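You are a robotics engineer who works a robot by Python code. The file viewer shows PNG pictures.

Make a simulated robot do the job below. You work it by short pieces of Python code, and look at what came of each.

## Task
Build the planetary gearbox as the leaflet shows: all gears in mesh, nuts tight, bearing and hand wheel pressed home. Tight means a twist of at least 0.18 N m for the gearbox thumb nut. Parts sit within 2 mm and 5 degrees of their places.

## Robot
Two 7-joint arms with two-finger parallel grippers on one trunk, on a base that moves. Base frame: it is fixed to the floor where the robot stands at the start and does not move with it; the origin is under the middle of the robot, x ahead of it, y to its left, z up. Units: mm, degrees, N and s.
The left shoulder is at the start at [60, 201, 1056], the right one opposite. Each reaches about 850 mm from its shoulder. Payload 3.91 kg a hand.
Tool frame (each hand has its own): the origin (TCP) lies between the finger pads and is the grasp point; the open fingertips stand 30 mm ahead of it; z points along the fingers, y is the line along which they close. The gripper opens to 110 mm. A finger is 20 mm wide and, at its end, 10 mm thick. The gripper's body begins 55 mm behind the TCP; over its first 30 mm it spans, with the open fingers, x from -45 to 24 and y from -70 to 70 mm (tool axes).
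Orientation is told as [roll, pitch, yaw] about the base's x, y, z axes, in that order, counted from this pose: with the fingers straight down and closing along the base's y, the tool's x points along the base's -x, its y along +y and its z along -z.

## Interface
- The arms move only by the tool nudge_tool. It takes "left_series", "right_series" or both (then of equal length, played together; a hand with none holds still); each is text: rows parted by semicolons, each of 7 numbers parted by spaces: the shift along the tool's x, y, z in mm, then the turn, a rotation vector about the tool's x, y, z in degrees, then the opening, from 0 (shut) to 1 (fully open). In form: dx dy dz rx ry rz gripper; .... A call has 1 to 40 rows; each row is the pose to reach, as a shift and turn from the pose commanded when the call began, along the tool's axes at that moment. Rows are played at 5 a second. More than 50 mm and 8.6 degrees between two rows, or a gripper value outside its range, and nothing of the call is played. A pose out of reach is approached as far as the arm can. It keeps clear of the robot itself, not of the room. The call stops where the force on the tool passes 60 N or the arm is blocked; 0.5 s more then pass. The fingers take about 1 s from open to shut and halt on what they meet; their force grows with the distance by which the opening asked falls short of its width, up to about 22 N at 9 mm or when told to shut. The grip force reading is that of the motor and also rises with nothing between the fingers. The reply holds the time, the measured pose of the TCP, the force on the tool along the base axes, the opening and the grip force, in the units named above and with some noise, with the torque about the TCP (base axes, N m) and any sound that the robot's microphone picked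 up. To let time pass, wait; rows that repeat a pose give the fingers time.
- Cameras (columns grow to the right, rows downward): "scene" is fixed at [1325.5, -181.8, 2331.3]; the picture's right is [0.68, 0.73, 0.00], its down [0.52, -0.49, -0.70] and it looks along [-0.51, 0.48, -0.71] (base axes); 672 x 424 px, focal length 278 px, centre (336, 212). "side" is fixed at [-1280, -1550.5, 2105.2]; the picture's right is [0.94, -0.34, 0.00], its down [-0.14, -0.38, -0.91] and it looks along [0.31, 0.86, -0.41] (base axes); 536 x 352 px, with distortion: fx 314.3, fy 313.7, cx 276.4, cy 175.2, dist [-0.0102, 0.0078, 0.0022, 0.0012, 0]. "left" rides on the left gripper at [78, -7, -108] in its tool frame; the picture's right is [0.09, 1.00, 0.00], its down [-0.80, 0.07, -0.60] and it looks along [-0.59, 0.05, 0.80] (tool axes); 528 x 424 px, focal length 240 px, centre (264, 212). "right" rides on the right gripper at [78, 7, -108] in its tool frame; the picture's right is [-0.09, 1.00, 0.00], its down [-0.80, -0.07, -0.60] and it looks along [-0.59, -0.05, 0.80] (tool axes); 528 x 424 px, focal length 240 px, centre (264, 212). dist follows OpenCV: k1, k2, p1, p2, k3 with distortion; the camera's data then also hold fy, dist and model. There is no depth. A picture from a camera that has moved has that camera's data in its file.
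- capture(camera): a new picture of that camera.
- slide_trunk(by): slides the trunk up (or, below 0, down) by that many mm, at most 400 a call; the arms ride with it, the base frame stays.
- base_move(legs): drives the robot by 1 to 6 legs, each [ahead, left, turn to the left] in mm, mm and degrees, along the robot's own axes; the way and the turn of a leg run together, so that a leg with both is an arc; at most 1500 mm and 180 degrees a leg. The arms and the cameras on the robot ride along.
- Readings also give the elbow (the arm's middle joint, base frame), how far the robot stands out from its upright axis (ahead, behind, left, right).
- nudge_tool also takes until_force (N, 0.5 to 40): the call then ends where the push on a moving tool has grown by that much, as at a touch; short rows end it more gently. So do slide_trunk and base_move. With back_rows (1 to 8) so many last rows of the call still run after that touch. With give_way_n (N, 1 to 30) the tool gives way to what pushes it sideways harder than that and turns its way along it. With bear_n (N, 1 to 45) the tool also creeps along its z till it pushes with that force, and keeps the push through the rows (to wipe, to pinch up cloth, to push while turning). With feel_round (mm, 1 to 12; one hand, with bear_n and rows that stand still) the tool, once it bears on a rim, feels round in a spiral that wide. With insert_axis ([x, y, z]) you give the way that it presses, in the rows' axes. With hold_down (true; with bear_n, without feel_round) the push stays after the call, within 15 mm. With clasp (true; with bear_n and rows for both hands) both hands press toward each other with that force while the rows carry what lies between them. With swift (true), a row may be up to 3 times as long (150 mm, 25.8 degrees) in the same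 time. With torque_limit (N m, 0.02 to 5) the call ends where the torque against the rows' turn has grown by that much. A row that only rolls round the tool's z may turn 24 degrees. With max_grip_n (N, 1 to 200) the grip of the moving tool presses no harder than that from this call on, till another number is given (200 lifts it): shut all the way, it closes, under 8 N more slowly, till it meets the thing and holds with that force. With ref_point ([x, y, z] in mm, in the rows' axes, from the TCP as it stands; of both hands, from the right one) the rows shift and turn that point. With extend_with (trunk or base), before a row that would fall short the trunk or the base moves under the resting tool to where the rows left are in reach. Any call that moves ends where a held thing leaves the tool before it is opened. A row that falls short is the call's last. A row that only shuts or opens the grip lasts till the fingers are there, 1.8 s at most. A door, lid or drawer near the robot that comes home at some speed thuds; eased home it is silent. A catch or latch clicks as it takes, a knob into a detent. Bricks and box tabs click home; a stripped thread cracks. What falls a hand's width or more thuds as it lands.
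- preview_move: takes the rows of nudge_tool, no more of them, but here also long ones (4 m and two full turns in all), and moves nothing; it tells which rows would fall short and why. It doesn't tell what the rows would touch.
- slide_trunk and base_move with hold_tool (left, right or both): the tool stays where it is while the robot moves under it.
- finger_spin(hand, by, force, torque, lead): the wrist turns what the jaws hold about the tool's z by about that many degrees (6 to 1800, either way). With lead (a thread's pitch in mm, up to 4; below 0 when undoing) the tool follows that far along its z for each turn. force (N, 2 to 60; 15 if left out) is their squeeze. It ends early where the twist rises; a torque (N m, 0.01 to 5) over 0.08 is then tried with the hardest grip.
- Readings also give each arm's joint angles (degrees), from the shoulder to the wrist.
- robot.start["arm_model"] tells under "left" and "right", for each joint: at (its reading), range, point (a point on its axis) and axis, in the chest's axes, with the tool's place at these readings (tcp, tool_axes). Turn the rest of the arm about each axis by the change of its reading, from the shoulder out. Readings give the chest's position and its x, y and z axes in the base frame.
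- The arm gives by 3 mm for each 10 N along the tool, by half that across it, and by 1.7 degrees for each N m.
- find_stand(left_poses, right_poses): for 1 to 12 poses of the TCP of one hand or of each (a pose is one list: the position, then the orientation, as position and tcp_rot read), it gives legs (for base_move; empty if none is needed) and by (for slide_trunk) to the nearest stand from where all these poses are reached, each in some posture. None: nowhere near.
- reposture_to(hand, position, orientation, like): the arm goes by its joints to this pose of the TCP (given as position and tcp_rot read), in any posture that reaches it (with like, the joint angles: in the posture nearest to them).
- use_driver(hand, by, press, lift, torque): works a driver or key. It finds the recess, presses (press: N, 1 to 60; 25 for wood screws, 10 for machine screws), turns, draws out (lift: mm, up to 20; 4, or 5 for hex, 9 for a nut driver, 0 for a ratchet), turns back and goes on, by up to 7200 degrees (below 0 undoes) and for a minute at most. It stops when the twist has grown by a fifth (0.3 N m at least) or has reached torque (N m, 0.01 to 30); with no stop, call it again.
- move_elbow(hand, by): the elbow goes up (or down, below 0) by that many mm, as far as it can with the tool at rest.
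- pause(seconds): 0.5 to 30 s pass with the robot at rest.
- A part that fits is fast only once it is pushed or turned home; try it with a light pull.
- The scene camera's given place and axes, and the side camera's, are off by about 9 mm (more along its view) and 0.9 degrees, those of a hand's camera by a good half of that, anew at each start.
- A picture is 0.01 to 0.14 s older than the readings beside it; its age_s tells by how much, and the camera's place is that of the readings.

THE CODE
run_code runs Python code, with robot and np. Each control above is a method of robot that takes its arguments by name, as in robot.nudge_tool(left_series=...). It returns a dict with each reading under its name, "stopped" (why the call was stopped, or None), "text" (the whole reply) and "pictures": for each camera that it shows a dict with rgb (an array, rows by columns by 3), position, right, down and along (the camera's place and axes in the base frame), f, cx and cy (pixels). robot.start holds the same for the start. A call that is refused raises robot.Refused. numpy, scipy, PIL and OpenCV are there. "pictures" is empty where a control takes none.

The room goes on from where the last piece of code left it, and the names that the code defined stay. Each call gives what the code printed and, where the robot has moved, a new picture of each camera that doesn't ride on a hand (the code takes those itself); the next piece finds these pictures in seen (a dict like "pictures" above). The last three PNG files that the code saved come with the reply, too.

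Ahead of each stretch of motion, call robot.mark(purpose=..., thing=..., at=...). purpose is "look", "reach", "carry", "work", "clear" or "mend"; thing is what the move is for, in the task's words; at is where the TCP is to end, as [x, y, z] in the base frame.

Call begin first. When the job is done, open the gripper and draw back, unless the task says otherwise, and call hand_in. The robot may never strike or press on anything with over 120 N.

Request:
begin()

```text
The code runs in /workdir/runs/start0.
time_s: 0.0
left_position: [440.9, 348.5, 1133.9]
left_tcp_rot: [0.0, 0.1, -0.1]
left_force: [-0.3, -0.2, 0.6]
left_torque: [-0.03, -0.01, -0.03]
left_opening: 110.0
left_grasp_force: 0.0
left_joint angles: [5.6, 12.0, -0.7, 80.4, -19.8, 85.6, -5.1]
left_elbow: [129.1, 320.1, 1364.2]
right_position: [412.5, -359.3, 1121.9]
right_tcp_rot: [0.1, 0.1, 0.1]
right_force: [0.2, 0.2, -0.1]
right_torque: [0.0, 0.0, -0.01]
right_opening: 110.1
right_grasp_force: 0.1
right_joint angles: [12.3, 7.5, 4.1, 87.2, -20.5, 82.8, -6.1]
right_elbow: [104.6, -324.8, 1367.5]
trunk travel left (down, up): [-500.0, 90.0]
robot x, y, heading: [-1.9, -4.0, 0.2]
stands out: [487.0, 287.0, 419.0, 428.0]
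chest position: [1.2, 0.6, 1055.8]
chest axes: [[1.0, 0.0, -0.0015], [0.0, 1.0, 0.0], [0.0015, 0.0, 1.0]]
at 0 s; pictures: scene, side
```

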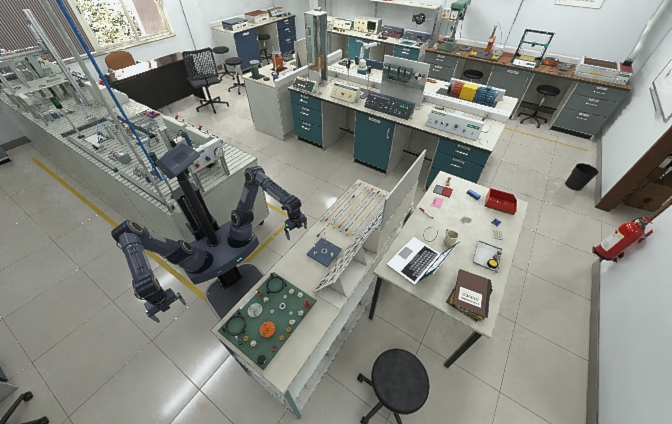

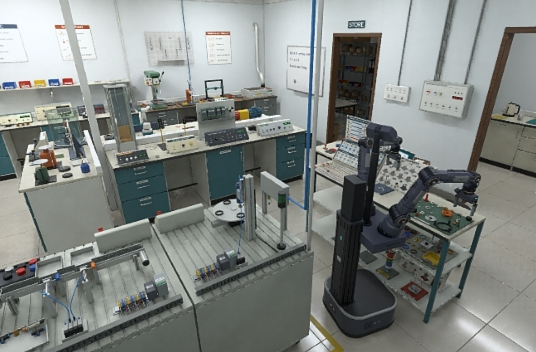

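```python
from PIL import Image
import cv2
print(robot.start.keys())
print(robot.start['arm_model'])
def save(pic,name,scale=2,crop=None):
    im=Image.fromarray(pic['rgb'])
    if crop: im=im.crop(crop)
    im=im.resize((int(im.width*scale),int(im.height*scale)),Image.LANCZOS); im.save(name)
r=robot.capture(camera='left'); L0=r['pictures']['left']
print(r['text'])
r=robot.capture(camera='right'); R0=r['pictures']['right']
print({k:v for k,v in R0.items() if k!='rgb'})
save(L0,'l.png');save(R0,'r.png')
S0=robot.start['pictures']['scene']
save(S0,'s.png',4,(190,140,450,400))
```

```text
dict_keys(['stopped', 'text', 'time_s', 'left_position', 'left_tcp_rot', 'left_force', 'left_torque', 'left_opening', 'left_grasp_force', 'left_joint angles', 'left_elbow', 'right_position', 'right_tcp_rot', 'right_force', 'right_torque', 'right_opening', 'right_grasp_force', 'right_joint angles', 'right_elbow', 'trunk travel left (down, up)', 'robot x, y, heading', 'stands out', 'chest position', 'chest axes', 'pictures', 'arm_model'])
{'left': {'at': [5.62, 12.0, -0.7, 80.4, -19.84, 85.57, -5.1], 'range': [[-129.0, 129.0], [-84.0, 118.0], [-147.0, 147.0], [2.0, 152.0], [-164.0, 164.0], [-115.0, 115.0], [-172.0, 172.0]], 'point': [[58.7, 146.2, -150.9], [58.4, 201.4, 0.3], [79.3, 237.4, 92.8], [127.9, 321.3, 308.6], [227.1, 330.1, 301.1], [437.8, 349.0, 285.1], [437.9, 349.0, 215.1]], 'axis': [[-0.0014, 0.3429, 0.9394], [-0.0974, 0.9349, -0.3414], [-0.2055, -0.3545, -0.9122], [-0.1093, 0.9346, -0.3386], [-0.9932, -0.0888, 0.0754], [-0.0891, 0.996, -0.0001], [-0.0019, 0.0, 1.0]], 'slides': [False, False, False, False, False, False, False], 'tcp': [438.2, 349.0, 80.1], 'tool_axes': [[-1.0, -0.0001, -0.0019], [-0.0001, 1.0, 0.0], [0.0019, 0.0, -1.0]]}, 'right': {'at': [12.34, 7.47, 4.14, 87.16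, -20.54, 82.83, -6.12], 'range': [[-129.0, 129.0], [-84.0, 118.0], [-147.0, 147.0], [2.0, 152.0], [-164.0, 164.0], [-115.0, 115.0], [-172.0, 172.0]], 'point': [[58.7, -146.2, -150.9], [58.4, -201.4, 0.3], [71.2, -238.5, 93.8], [100.9, -325.1, 312.0], [199.4, -335.7, 299.7], [408.8, -358.2, 273.6], [408.9, -358.2, 203.6]], 'axis': [[0.0014, 0.3429, -0.9394], [0.2132, 0.9177, 0.3353], [0.1257, -0.3661, 0.9221], [0.1428, 0.9264, 0.3484], [0.9868, -0.1058, -0.1229], [0.1067, 0.9943, 0.0002], [0.0019, 0.0, -1.0]], 'slides': [False, False, False, False, False, False, False], 'tcp': [409.2, -358.2, 68.6], 'tool_axes': [[-1.0, 0.0, -0.0019], [0.0, 1.0, 0.0], [0.0019, 0.0, -1.0]]}}
taken
{'position': array([ 335.7, -351.4, 1230.4]), 'right': array([8.690e-02, 9.962e-01, 5.000e-04]), 'down': array([ 0.8018, -0.0703,  0.5935]), 'along': array([ 0.5913, -0.0511, -0.8049]), 'f': 240.1, 'cx': 264.0, 'cy': 212.0, 'age_s': 0.027}
at 0 s; pictures: l.png, r.png, s.png
```

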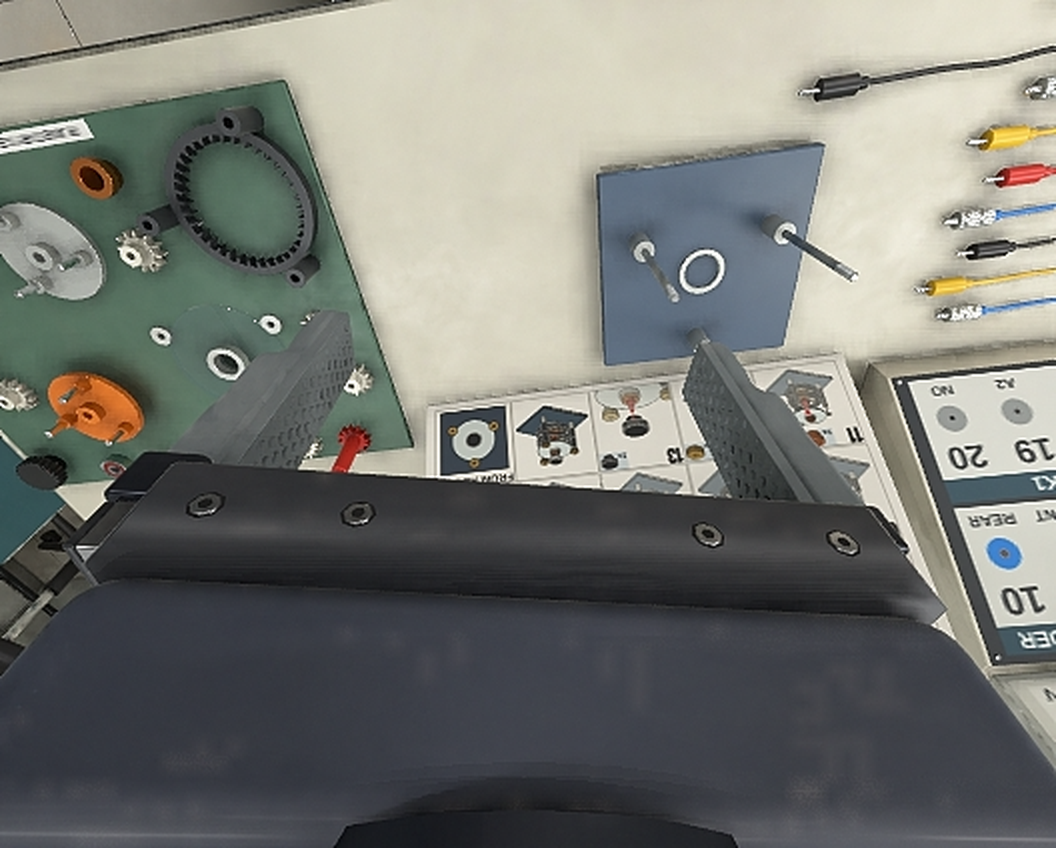

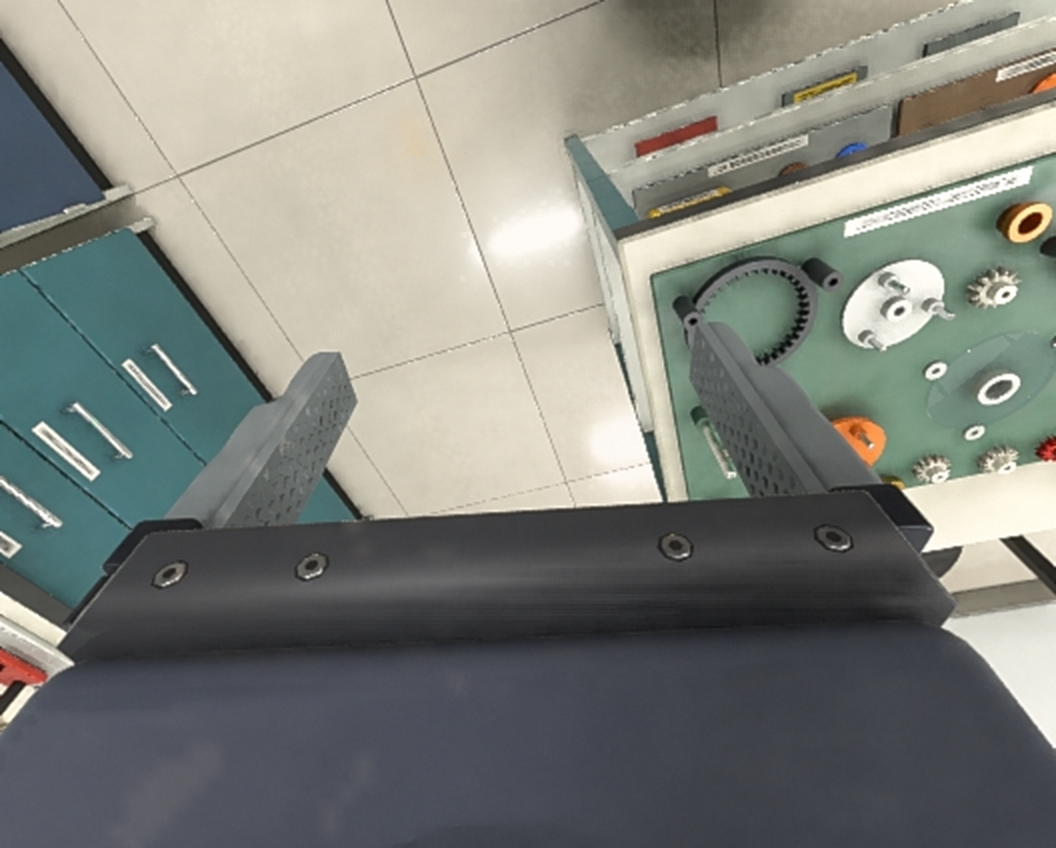

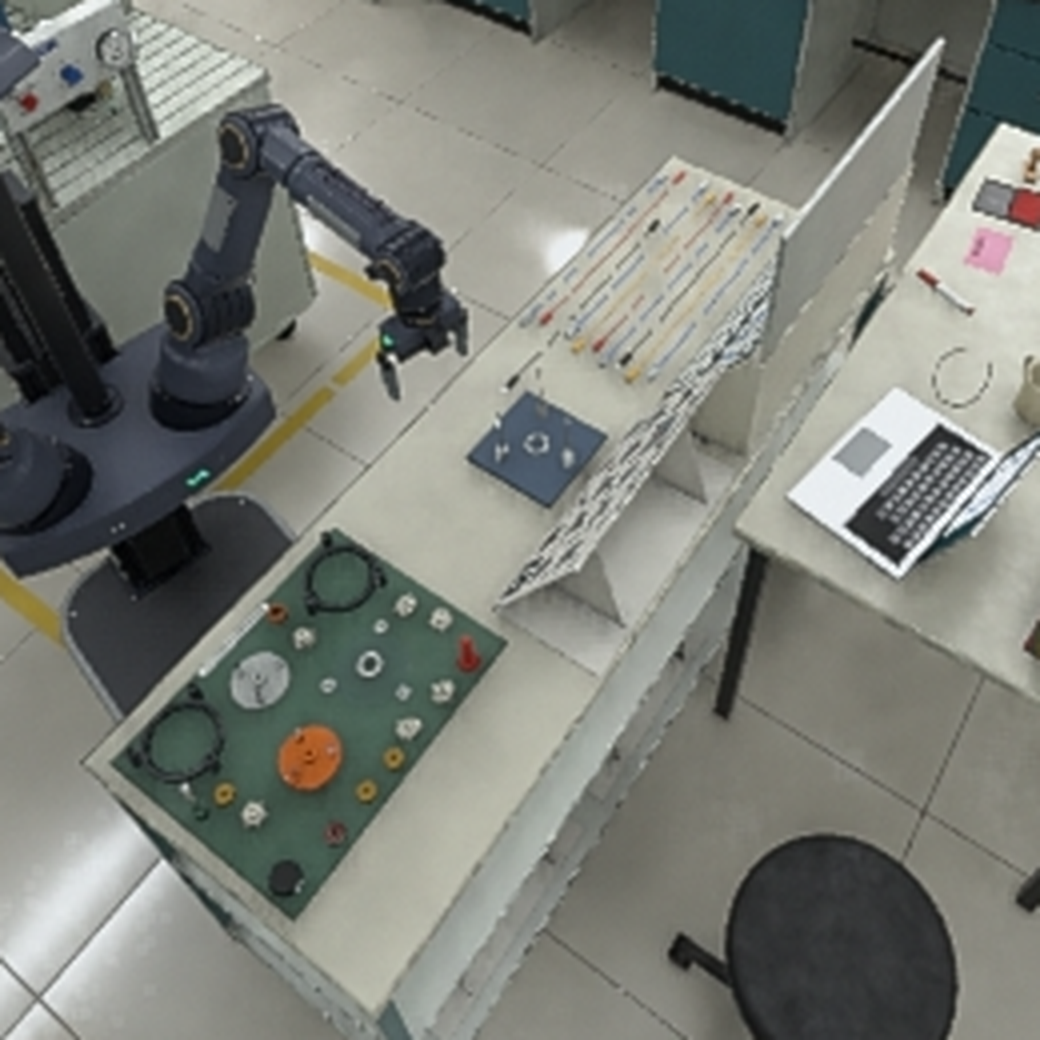

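```python
from scipy.spatial.transform import Rotation as Rot
np.set_printoptions(precision=1,suppress=True)
R0m=np.diag([-1.,1,-1])
def rpy2R(rpy): return Rot.from_euler('xyz',rpy,degrees=True).as_matrix()@R0m
def R2rpy(R): return Rot.from_matrix(R@R0m.T).as_euler('xyz',degrees=True)
def ray(p,u,v):
    d=np.array(p['along'])+np.array(p['right'])*(u-p['cx'])/p['f']+np.array(p['down'])*(v-p['cy'])/p.get('fy',p['f'])
    return np.array(p['position'],float),d/np.linalg.norm(d)
def onz(p,u,v,z):
    o,d=ray(p,u,v); return o+d*(z-o[2])/d[2]
def proj(p,X):
    d=np.array(X,float)-p['position']; z=d@p['along']
    return np.stack([p['cx']+p['f']*(d@p['right'])/z,p['cy']+p.get('fy',p['f'])*(d@p['down'])/z],-1)
def tri(obs):
    A=np.zeros((3,3));b=np.zeros(3)
    for p,u,v in obs:
        o,d=ray(p,u,v);M=np.eye(3)-np.outer(d,d);A+=M;b+=M@o
    X=np.linalg.solve(A,b)
    return X,[np.round(proj(p,X)-[u,v],1) for p,u,v in obs]
# bushing, gear, bearing in cover
print(tri([(L0,96/2,174/2),(R0,1027/2,220/2)]))
print(tri([(L0,227/2,363/2),(R0,998/2,388/2)]))
print(tri([(L0,161/2,336/2),(R0,936/2,371/2)]))
print(tri([(L0,285/2,81/2),(S0,190+329/4,140+529/4)]))
print(tri([(L0,702/2,270/2),(S0,190+537/4,140+442/4)]))
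print(tri([(R0,652/2,274/2),(S0,190+112/4,140+763/4)]))
D0=robot.start['pictures']['side']
save(D0,'d.png',6,(320,100,490,260))
Image.fromarray(L0['rgb'][::-1,::-1]).crop((0,150,528,424)).resize((1584,822),Image.LANCZOS).save('l.png')
```

```text
(array([458.3,  22.2, 840.5]), [array([0.4, 2.3]), array([ 0.7, -2.2])])
(array([615.9,  74.3, 840.3]), [array([-0.1,  1.3]), array([ 0. , -1.3])])
(array([596.7,  15.2, 832.1]), [array([-0.1,  1.3]), array([ 0. , -1.3])])
(array([379.7, 174.2, 847.5]), [array([-4.8, -4.4]), array([1.1, 0.1])])
(array([480.1, 497.6, 864.5]), [array([4.4, 1.3]), array([-0.8,  0.8])])
(array([ 476.8, -250.7,  839. ]), [array([ 6.6, -2. ]), array([-1.5,  1.8])])
at 0 s; pictures: d.png, l.png
```

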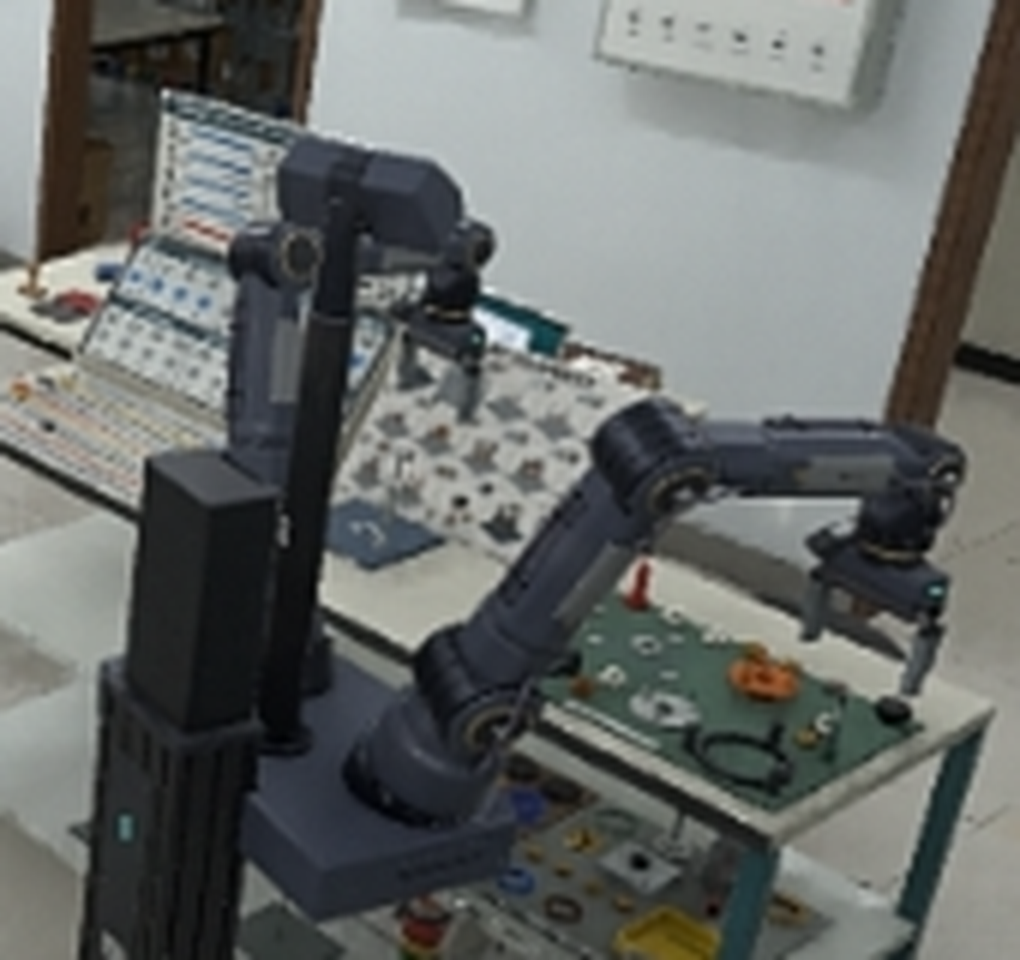

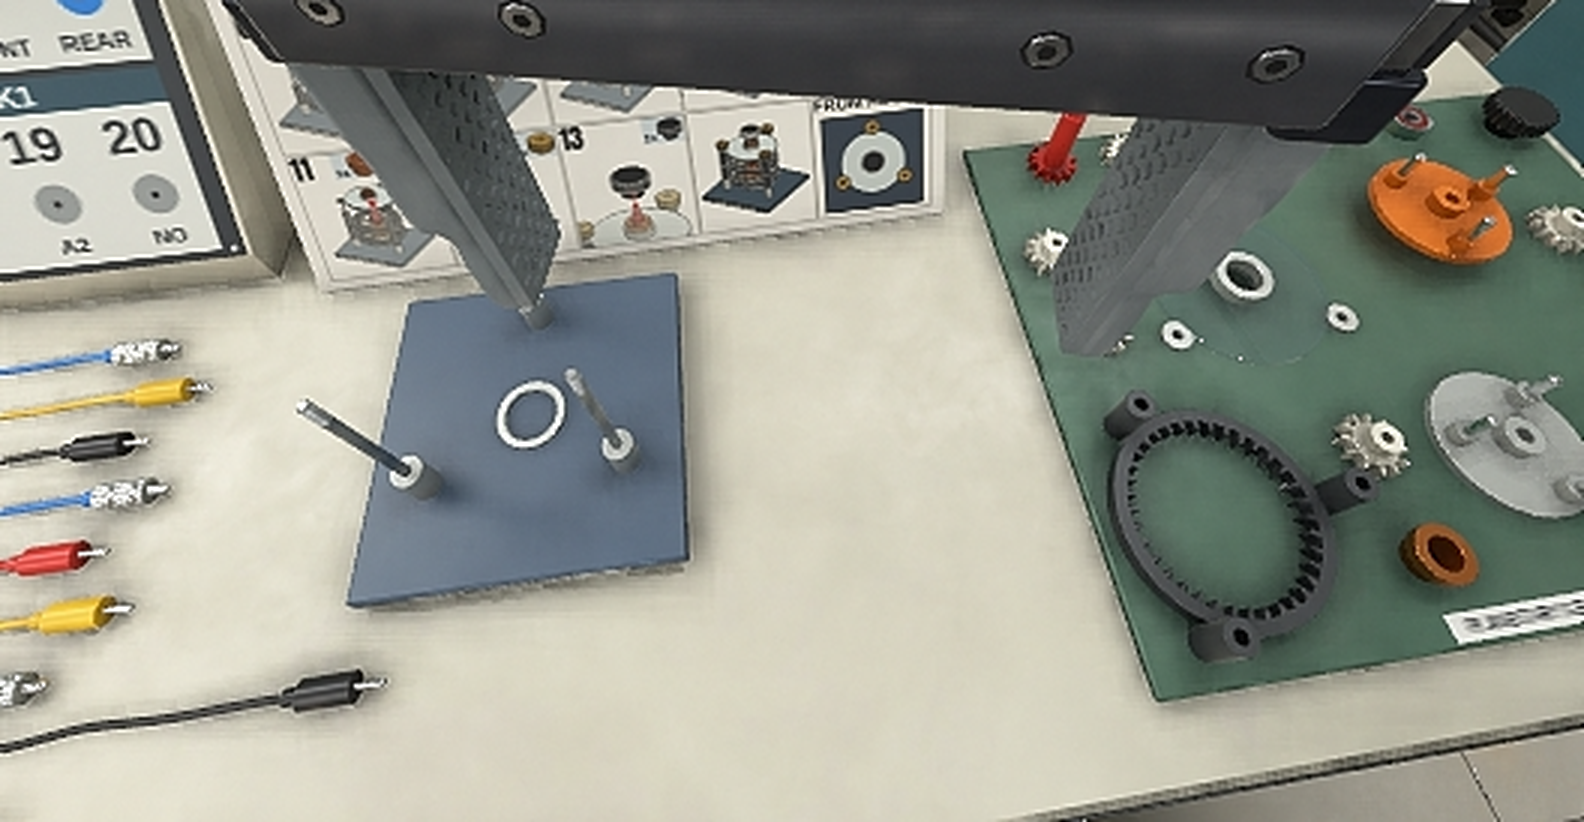

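```python
for n,(u,v) in dict(leafBL=(843,353),leafBR=(428,406),plate1=(598,175),plate2=(823,143),plate3=(785,346),plate4=(606,365),ringc=(702,270),mat1=(285,81),mat2=(412,446),edge1=(0,68),edge2=(375,0)).items():
    print(n,onz(L0,u/2,v/2,828))
for n,(u,v) in dict(leafBR=(497,606),matfar=(508,639),mat1=(329,529),mat3=(112,763),mat4=(295,917),plate=(537,442),c1=(83,763),c2=(385,1015)).items():
    print(n,onz(S0,190+u/4,140+v/4,828))
for z in (1000,1050,1100): print(onz(S0,190+580/4,140+568/4,z), onz(S0,190+780/4,140+255/4,z))
save(S0,'s.png',8,(290,170,420,320))
```

```text
leafBL [556.8 664.8 828. ]
leafBR [654.7 262.1 828. ]
plate1 [424.4 401.3 828. ]
plate2 [388.2 565.7 828. ]
plate3 [554.4 605.8 828. ]
plate4 [590.1 438.5 828. ]
ringc [489.8 504.3 828. ]
mat1 [385.  171.6 828. ]
mat2 [710.4 242.4 828. ]
edge1 [394.9 -23.9 828. ]
edge2 [336. 239. 828.]
leafBR [642.  281.5 828. ]
matfar [692.9 259.6 828. ]
mat1 [361.8 174.6 828. ]
mat3 [ 466.9 -241.   828. ]
mat4 [ 791.9 -164.6  828. ]
plate [458.  522.6 828. ]
c1 [ 440.4 -269.3  828. ]
c2 [ 949.9 -144.8  828. ]
[ 753.5  346.  1000. ] [ 545.2 1011.9 1000. ]
[ 775.   326.1 1050. ] [ 574.5  967.1 1050. ]
[ 796.5  306.3 1100. ] [ 603.8  922.3 1100. ]
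at 0 s; pictures: s.png
```

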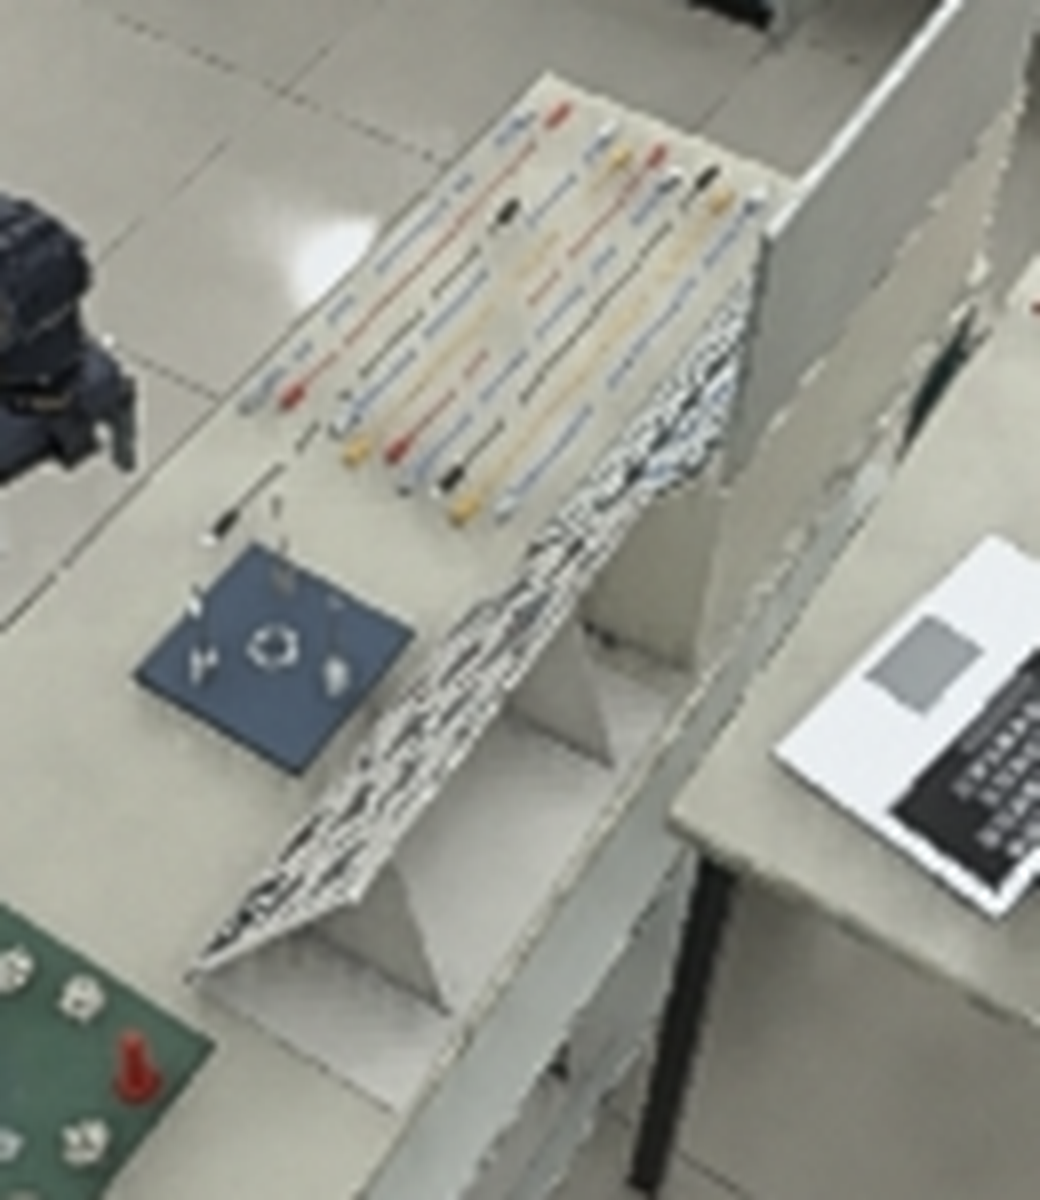

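```python
from scipy.spatial.transform import Slerp
state={'r':robot.start}
def upd(r):
    if 'left_position' in r: state['r']=r
    return r
def pose(h):
    r=state['r']; return np.array(r[h+'_position'],float),rpy2R(r[h+'_tcp_rot'])
grip={'left':1.0,'right':1.0}
def brief(r,h):
    print(h,'t',r.get('time_s'),'stop:',r['stopped'],'pos',r[h+'_position'],'rot',r[h+'_tcp_rot'],'F',r[h+'_force'],'T',r[h+'_torque'],'open',r[h+'_opening'],'gf',r[h+'_grasp_force'],'q',r[h+'_joint angles'])
    known=('time_s','left_','right_','trunk travel','robot x','stands out','chest ')
    for l in r['text'].split('\n'):
        if l.strip() and not l.startswith(known): print('   >>',l)
def path(h,wps,step=42,astep=7.5,blend=0,start=None):
    """wps: list of (pos,R or None,grip or None) -> list of absolute (p,R,g)"""
    p0,Rr=pose(h) if start is None else start; g0=grip[h]
    P=[p0];RR=[Rr];G=[g0]
    for w in wps:
        P.append(np.array(w[0],float)); RR.append(RR[-1] if len(w)<2 or w[1] is None else w[1]); G.append(G[-1] if len(w)<3 or w[2] is None else w[2])
    s=[0]
    for i in range(1,len(P)):
        a=np.degrees(Rot.from_matrix(RR[i-1].T@RR[i]).magnitude())
        s.append(s[-1]+max(np.linalg.norm(P[i]-P[i-1])/step,a/astep,1e-3))
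    s=np.array(s);P=np.array(P);sl=Slerp(s,Rot.from_matrix(RR))
    out=[]
    if blend==0:
        ts=[]
        for i in range(1,len(s)):
            n=max(1,int(np.ceil(s[i]-s[i-1]-1e-6))); ts+=list(np.linspace(s[i-1],s[i],n+1)[1:])
    else:
        n=int(np.ceil(s[-1]))+1
        # ease at both ends
        w=np.ones(n); 
        if n>2: w[0]=.6;w[-1]=.45
        ts=np.cumsum(w)/w.sum()*s[-1]
    for t in ts:
        t=min(t,s[-1])
        b=min(blend,t,s[-1]-t)
        tt=np.linspace(t-b,t+b,9)
        p=np.array([np.interp(tt,s,P[:,k]).mean() for k in range(3)])
        out.append((p,sl(t).as_matrix(),float(np.interp(t,s,G))))
    return out
def rows(h,pts,start=None):
    p0,Rr=pose(h) if start is None else start; L=[]
    for p,R,g in pts:
        d=Rr.T@(p-p0); rv=Rot.from_matrix(Rr.T@R).as_rotvec(degrees=True)
        L.append(' '.join('%.2f'%x for x in [*d,*rv])+' %.4f'%g)
    return '; '.join(L)
def go(h,wps,step=42,astep=7.5,blend=0.6,quiet=False,**kw):
    pts=path(h,wps,step,astep,blend)
    r=upd(robot.nudge_tool(**{h+'_series':rows(h,pts)},**kw)); grip[h]=pts[-1][2]
    if not quiet: brief(r,h)
    return r
def preview(h,wps,**k):
    pts=path(h,wps,**k); r=robot.preview_move(**{h+'_series':rows(h,pts)}); print(r['text']); return r
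pics=[]
def cap(h,n=1):
    ps=[robot.capture(camera=h)['pictures'][h] for i in range(n)]
    p=dict(ps[-1]); p['rgbf']=np.mean([q['rgb'].astype(np.float32) for q in ps],0); p['rgb']=p['rgbf'].round().astype(np.uint8)
    for k in ('position','right','down','along'): p[k]=np.mean([q[k] for q in ps],0)
    p['hand']=h; p['state']=state['r']; pics.append(p); return p
def showflip(p,name,scale=3,crop=(0,150,528,424)):
    im=Image.fromarray(p['rgb'][::-1,::-1]).crop(crop); im.resize((int(im.width*scale),int(im.height*scale)),Image.LANCZOS).save(name)
T=[([555,451,1068],rpy2R([0,-46,13.5]))]
preview('left',T)
robot.mark(purpose='look',thing='leaflet',at=[555,451,1068])
r=go('left',T)
A1=cap('left',4); showflip(A1,'a.png')
```

```text
every row is in reach
left t 2.6 stop: None pos [555.8, 451.4, 1068.4] rot [0.2, -46.0, 13.1] F [-0.6, 0.2, -0.3] T [-0.03, 0.0, 0.02] open 110.0 gf 0.0 q [19.4, 15.0, -4.4, 95.0, -13.6, 17.2, -7.3]
   >> left joints allow a turn about the tool's z of: [200.0, -240.0]
at 3 s; pictures: scene, side, a.png
```

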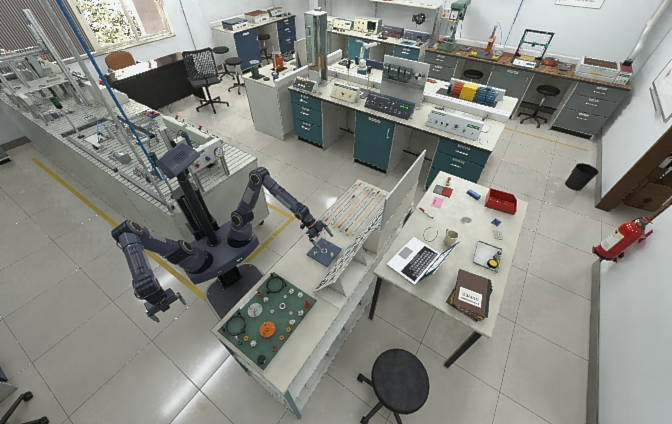

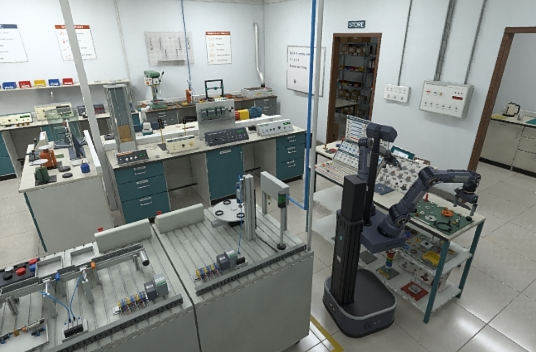

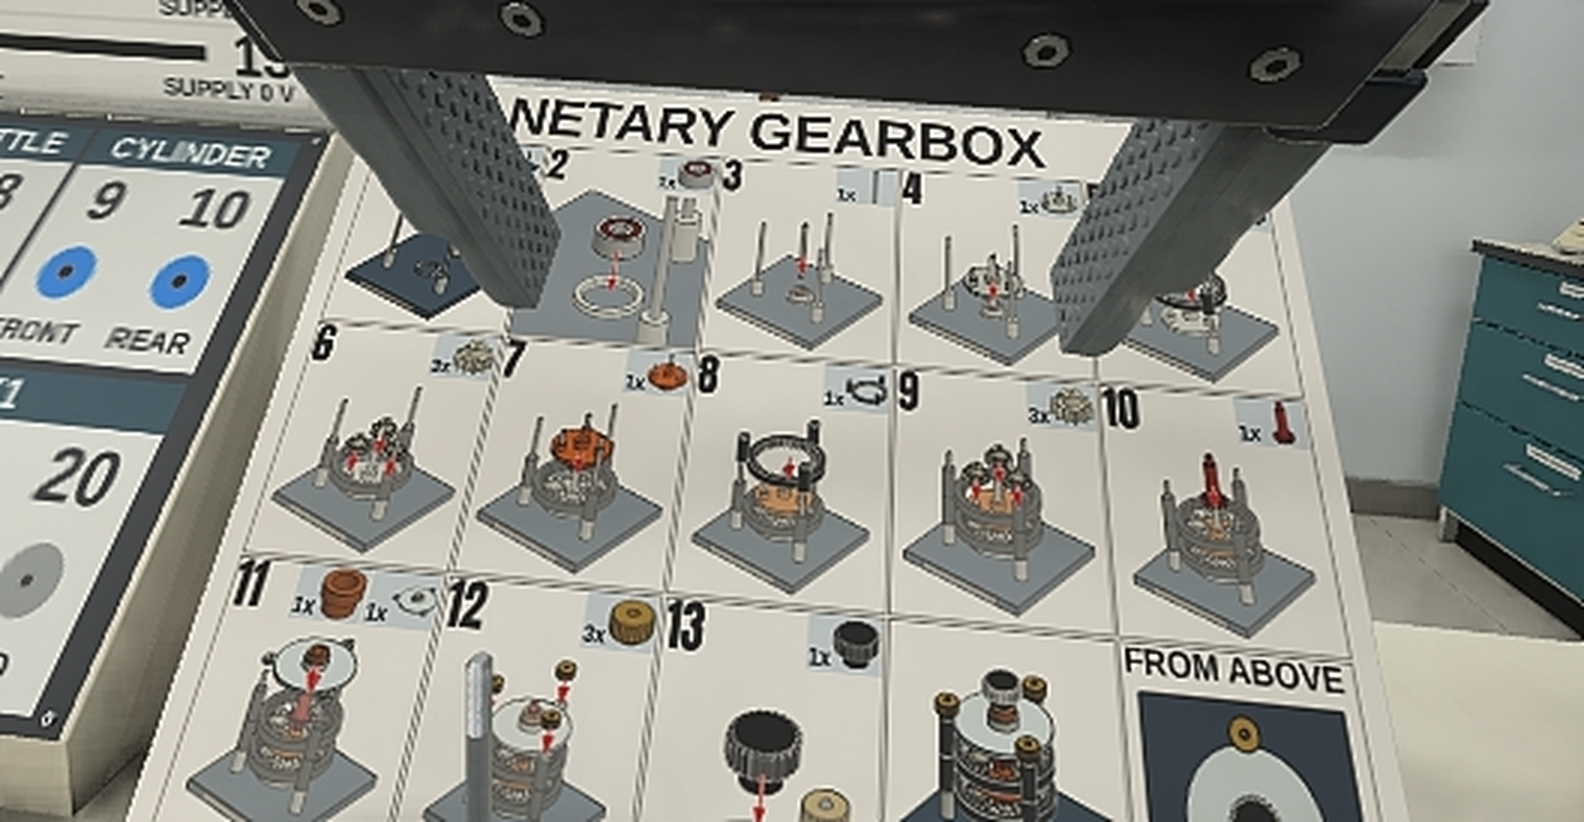

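```python
showflip(A1,'a.png',8,(160,190,370,300))
showflip(A1,'b.png',7,(80,255,310,360))
showflip(A1,'c.png',7,(50,325,300,424))
```

```text
at 3 s; pictures: a.png, b.png, c.png
```

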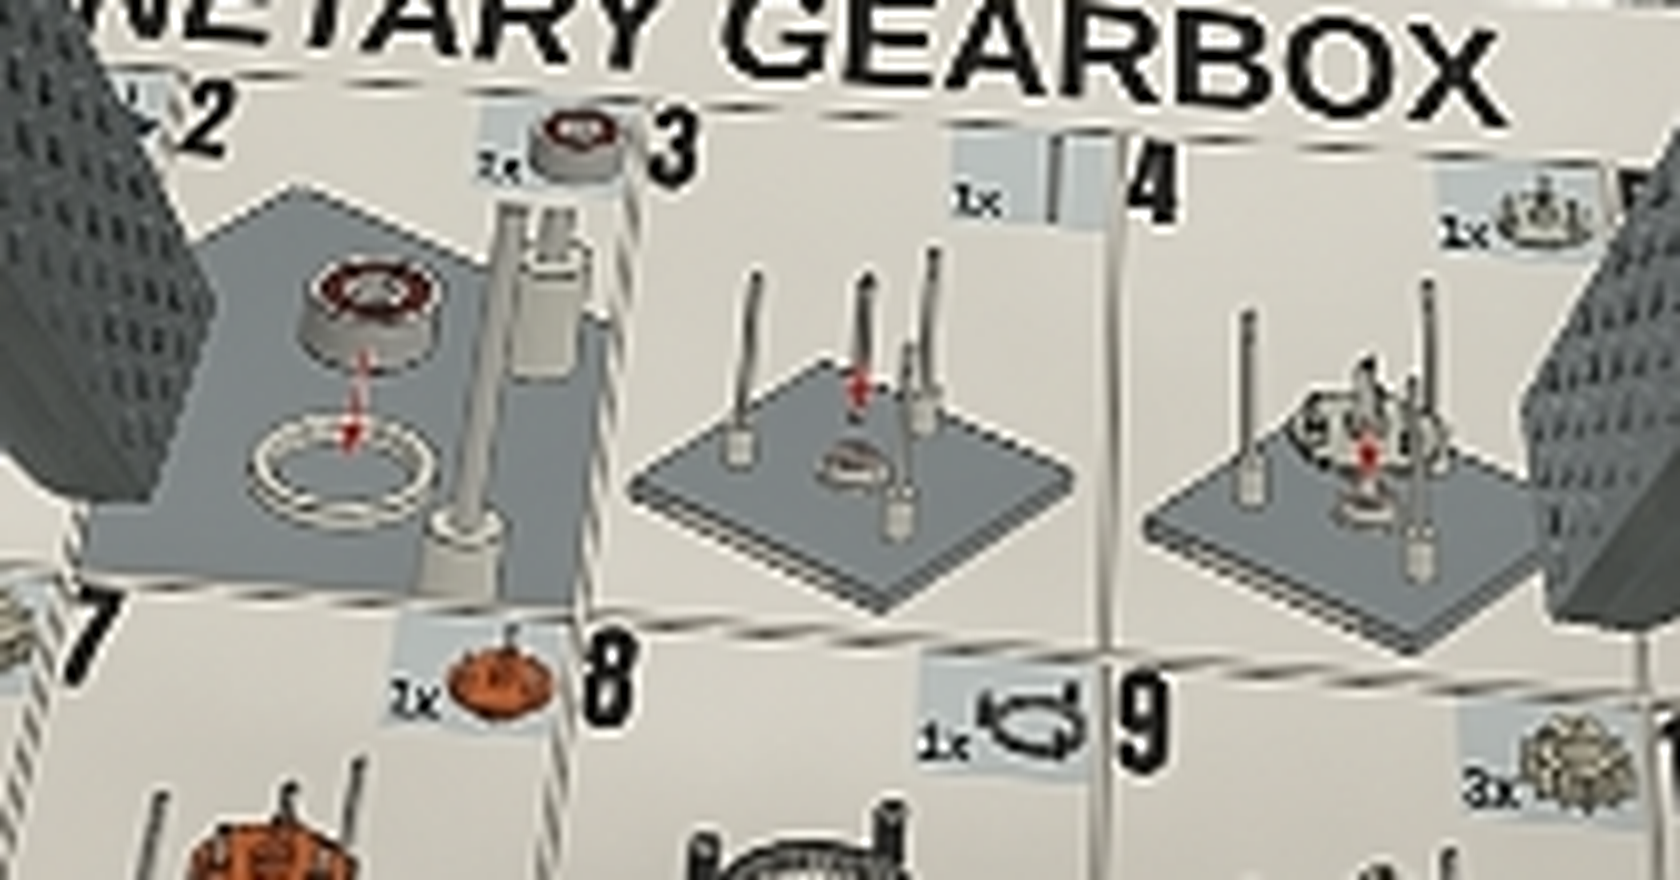

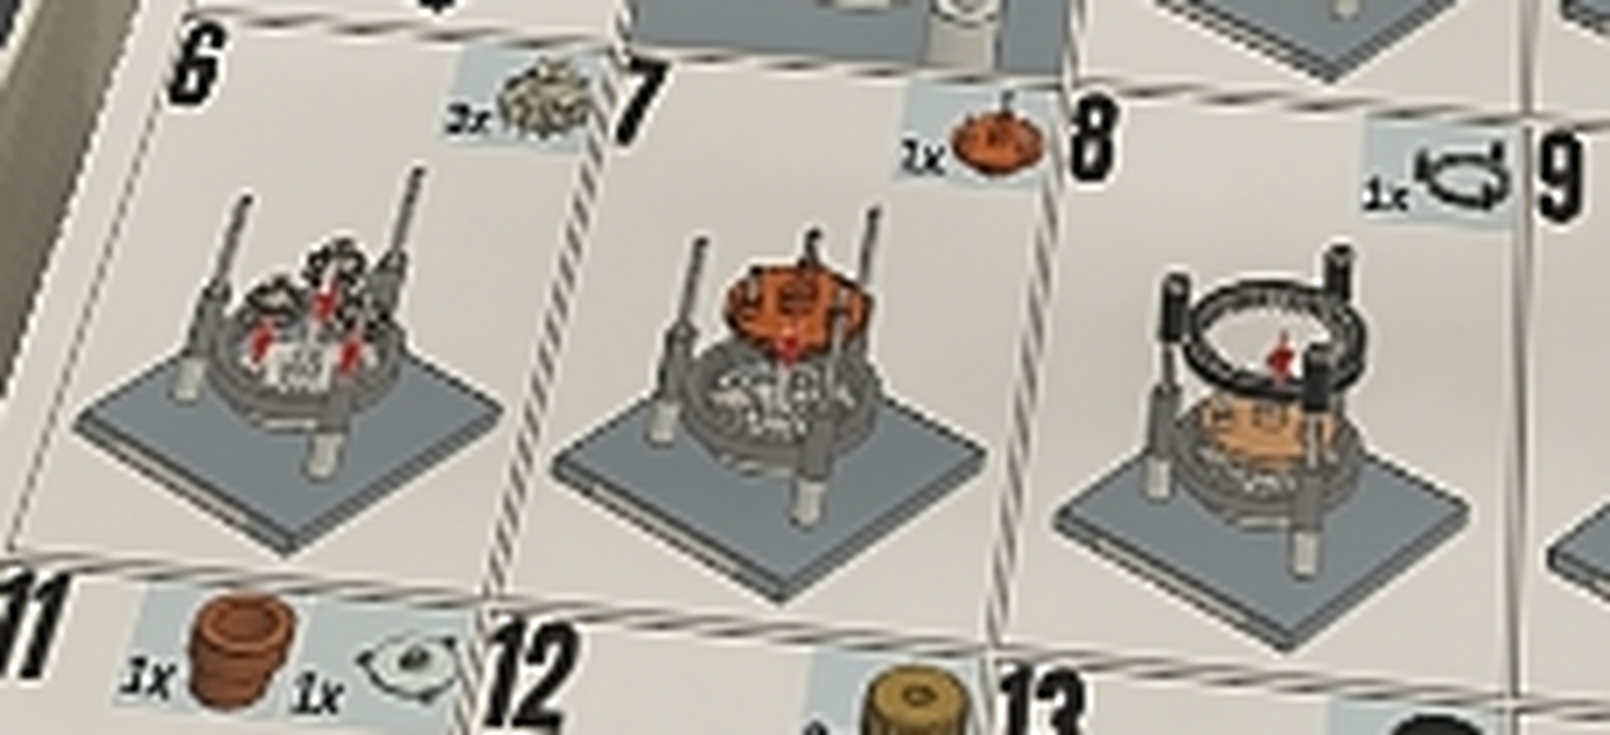

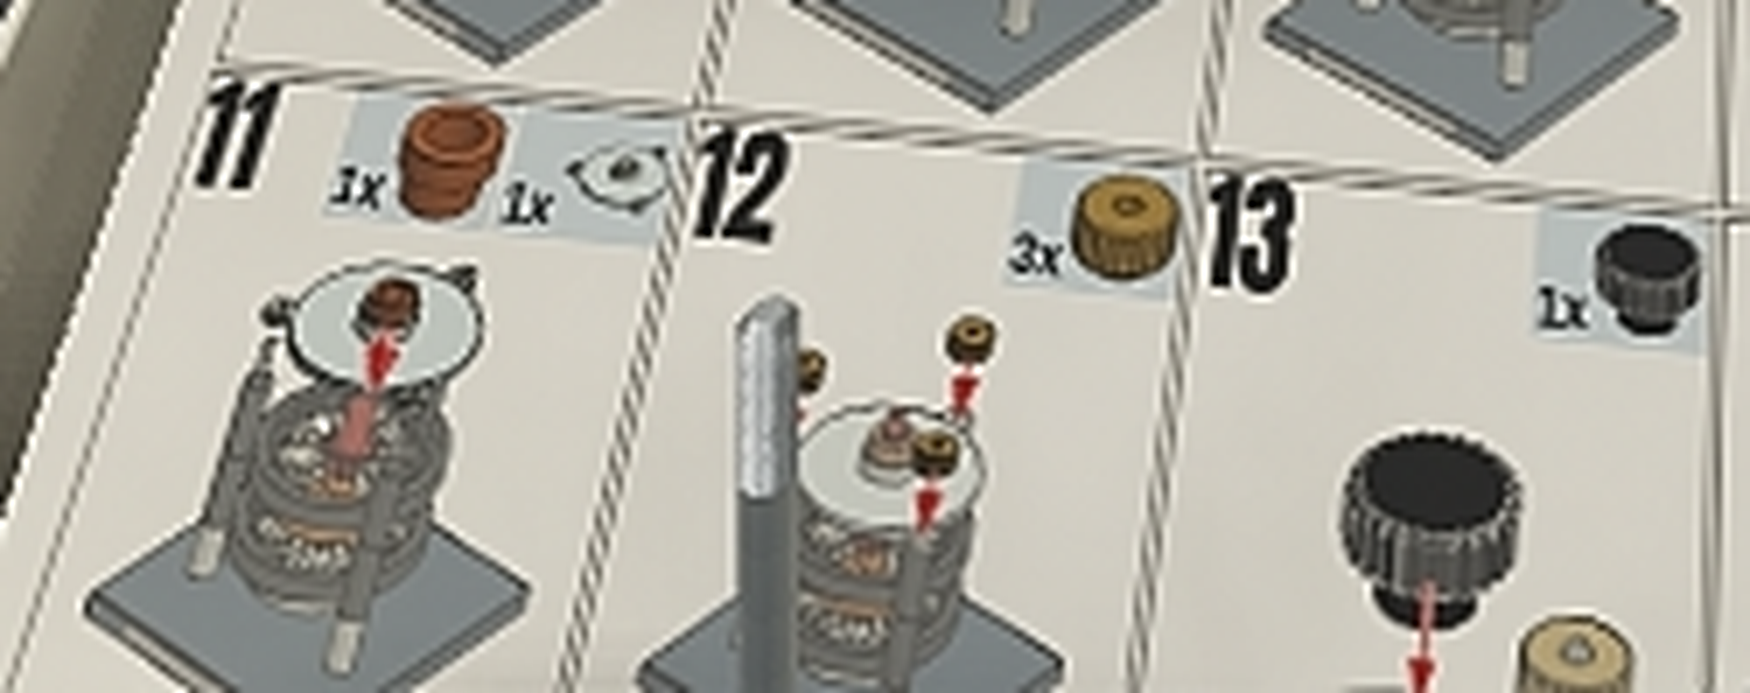

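```python
showflip(A1,'a.png',8,(290,255,470,424))
showflip(R0,'b.png',7,(0,170,220,350))
showflip(L0,'c.png',7,(320,165,528,390))
```

```text
at 3 s; pictures: a.png, b.png, c.png
```

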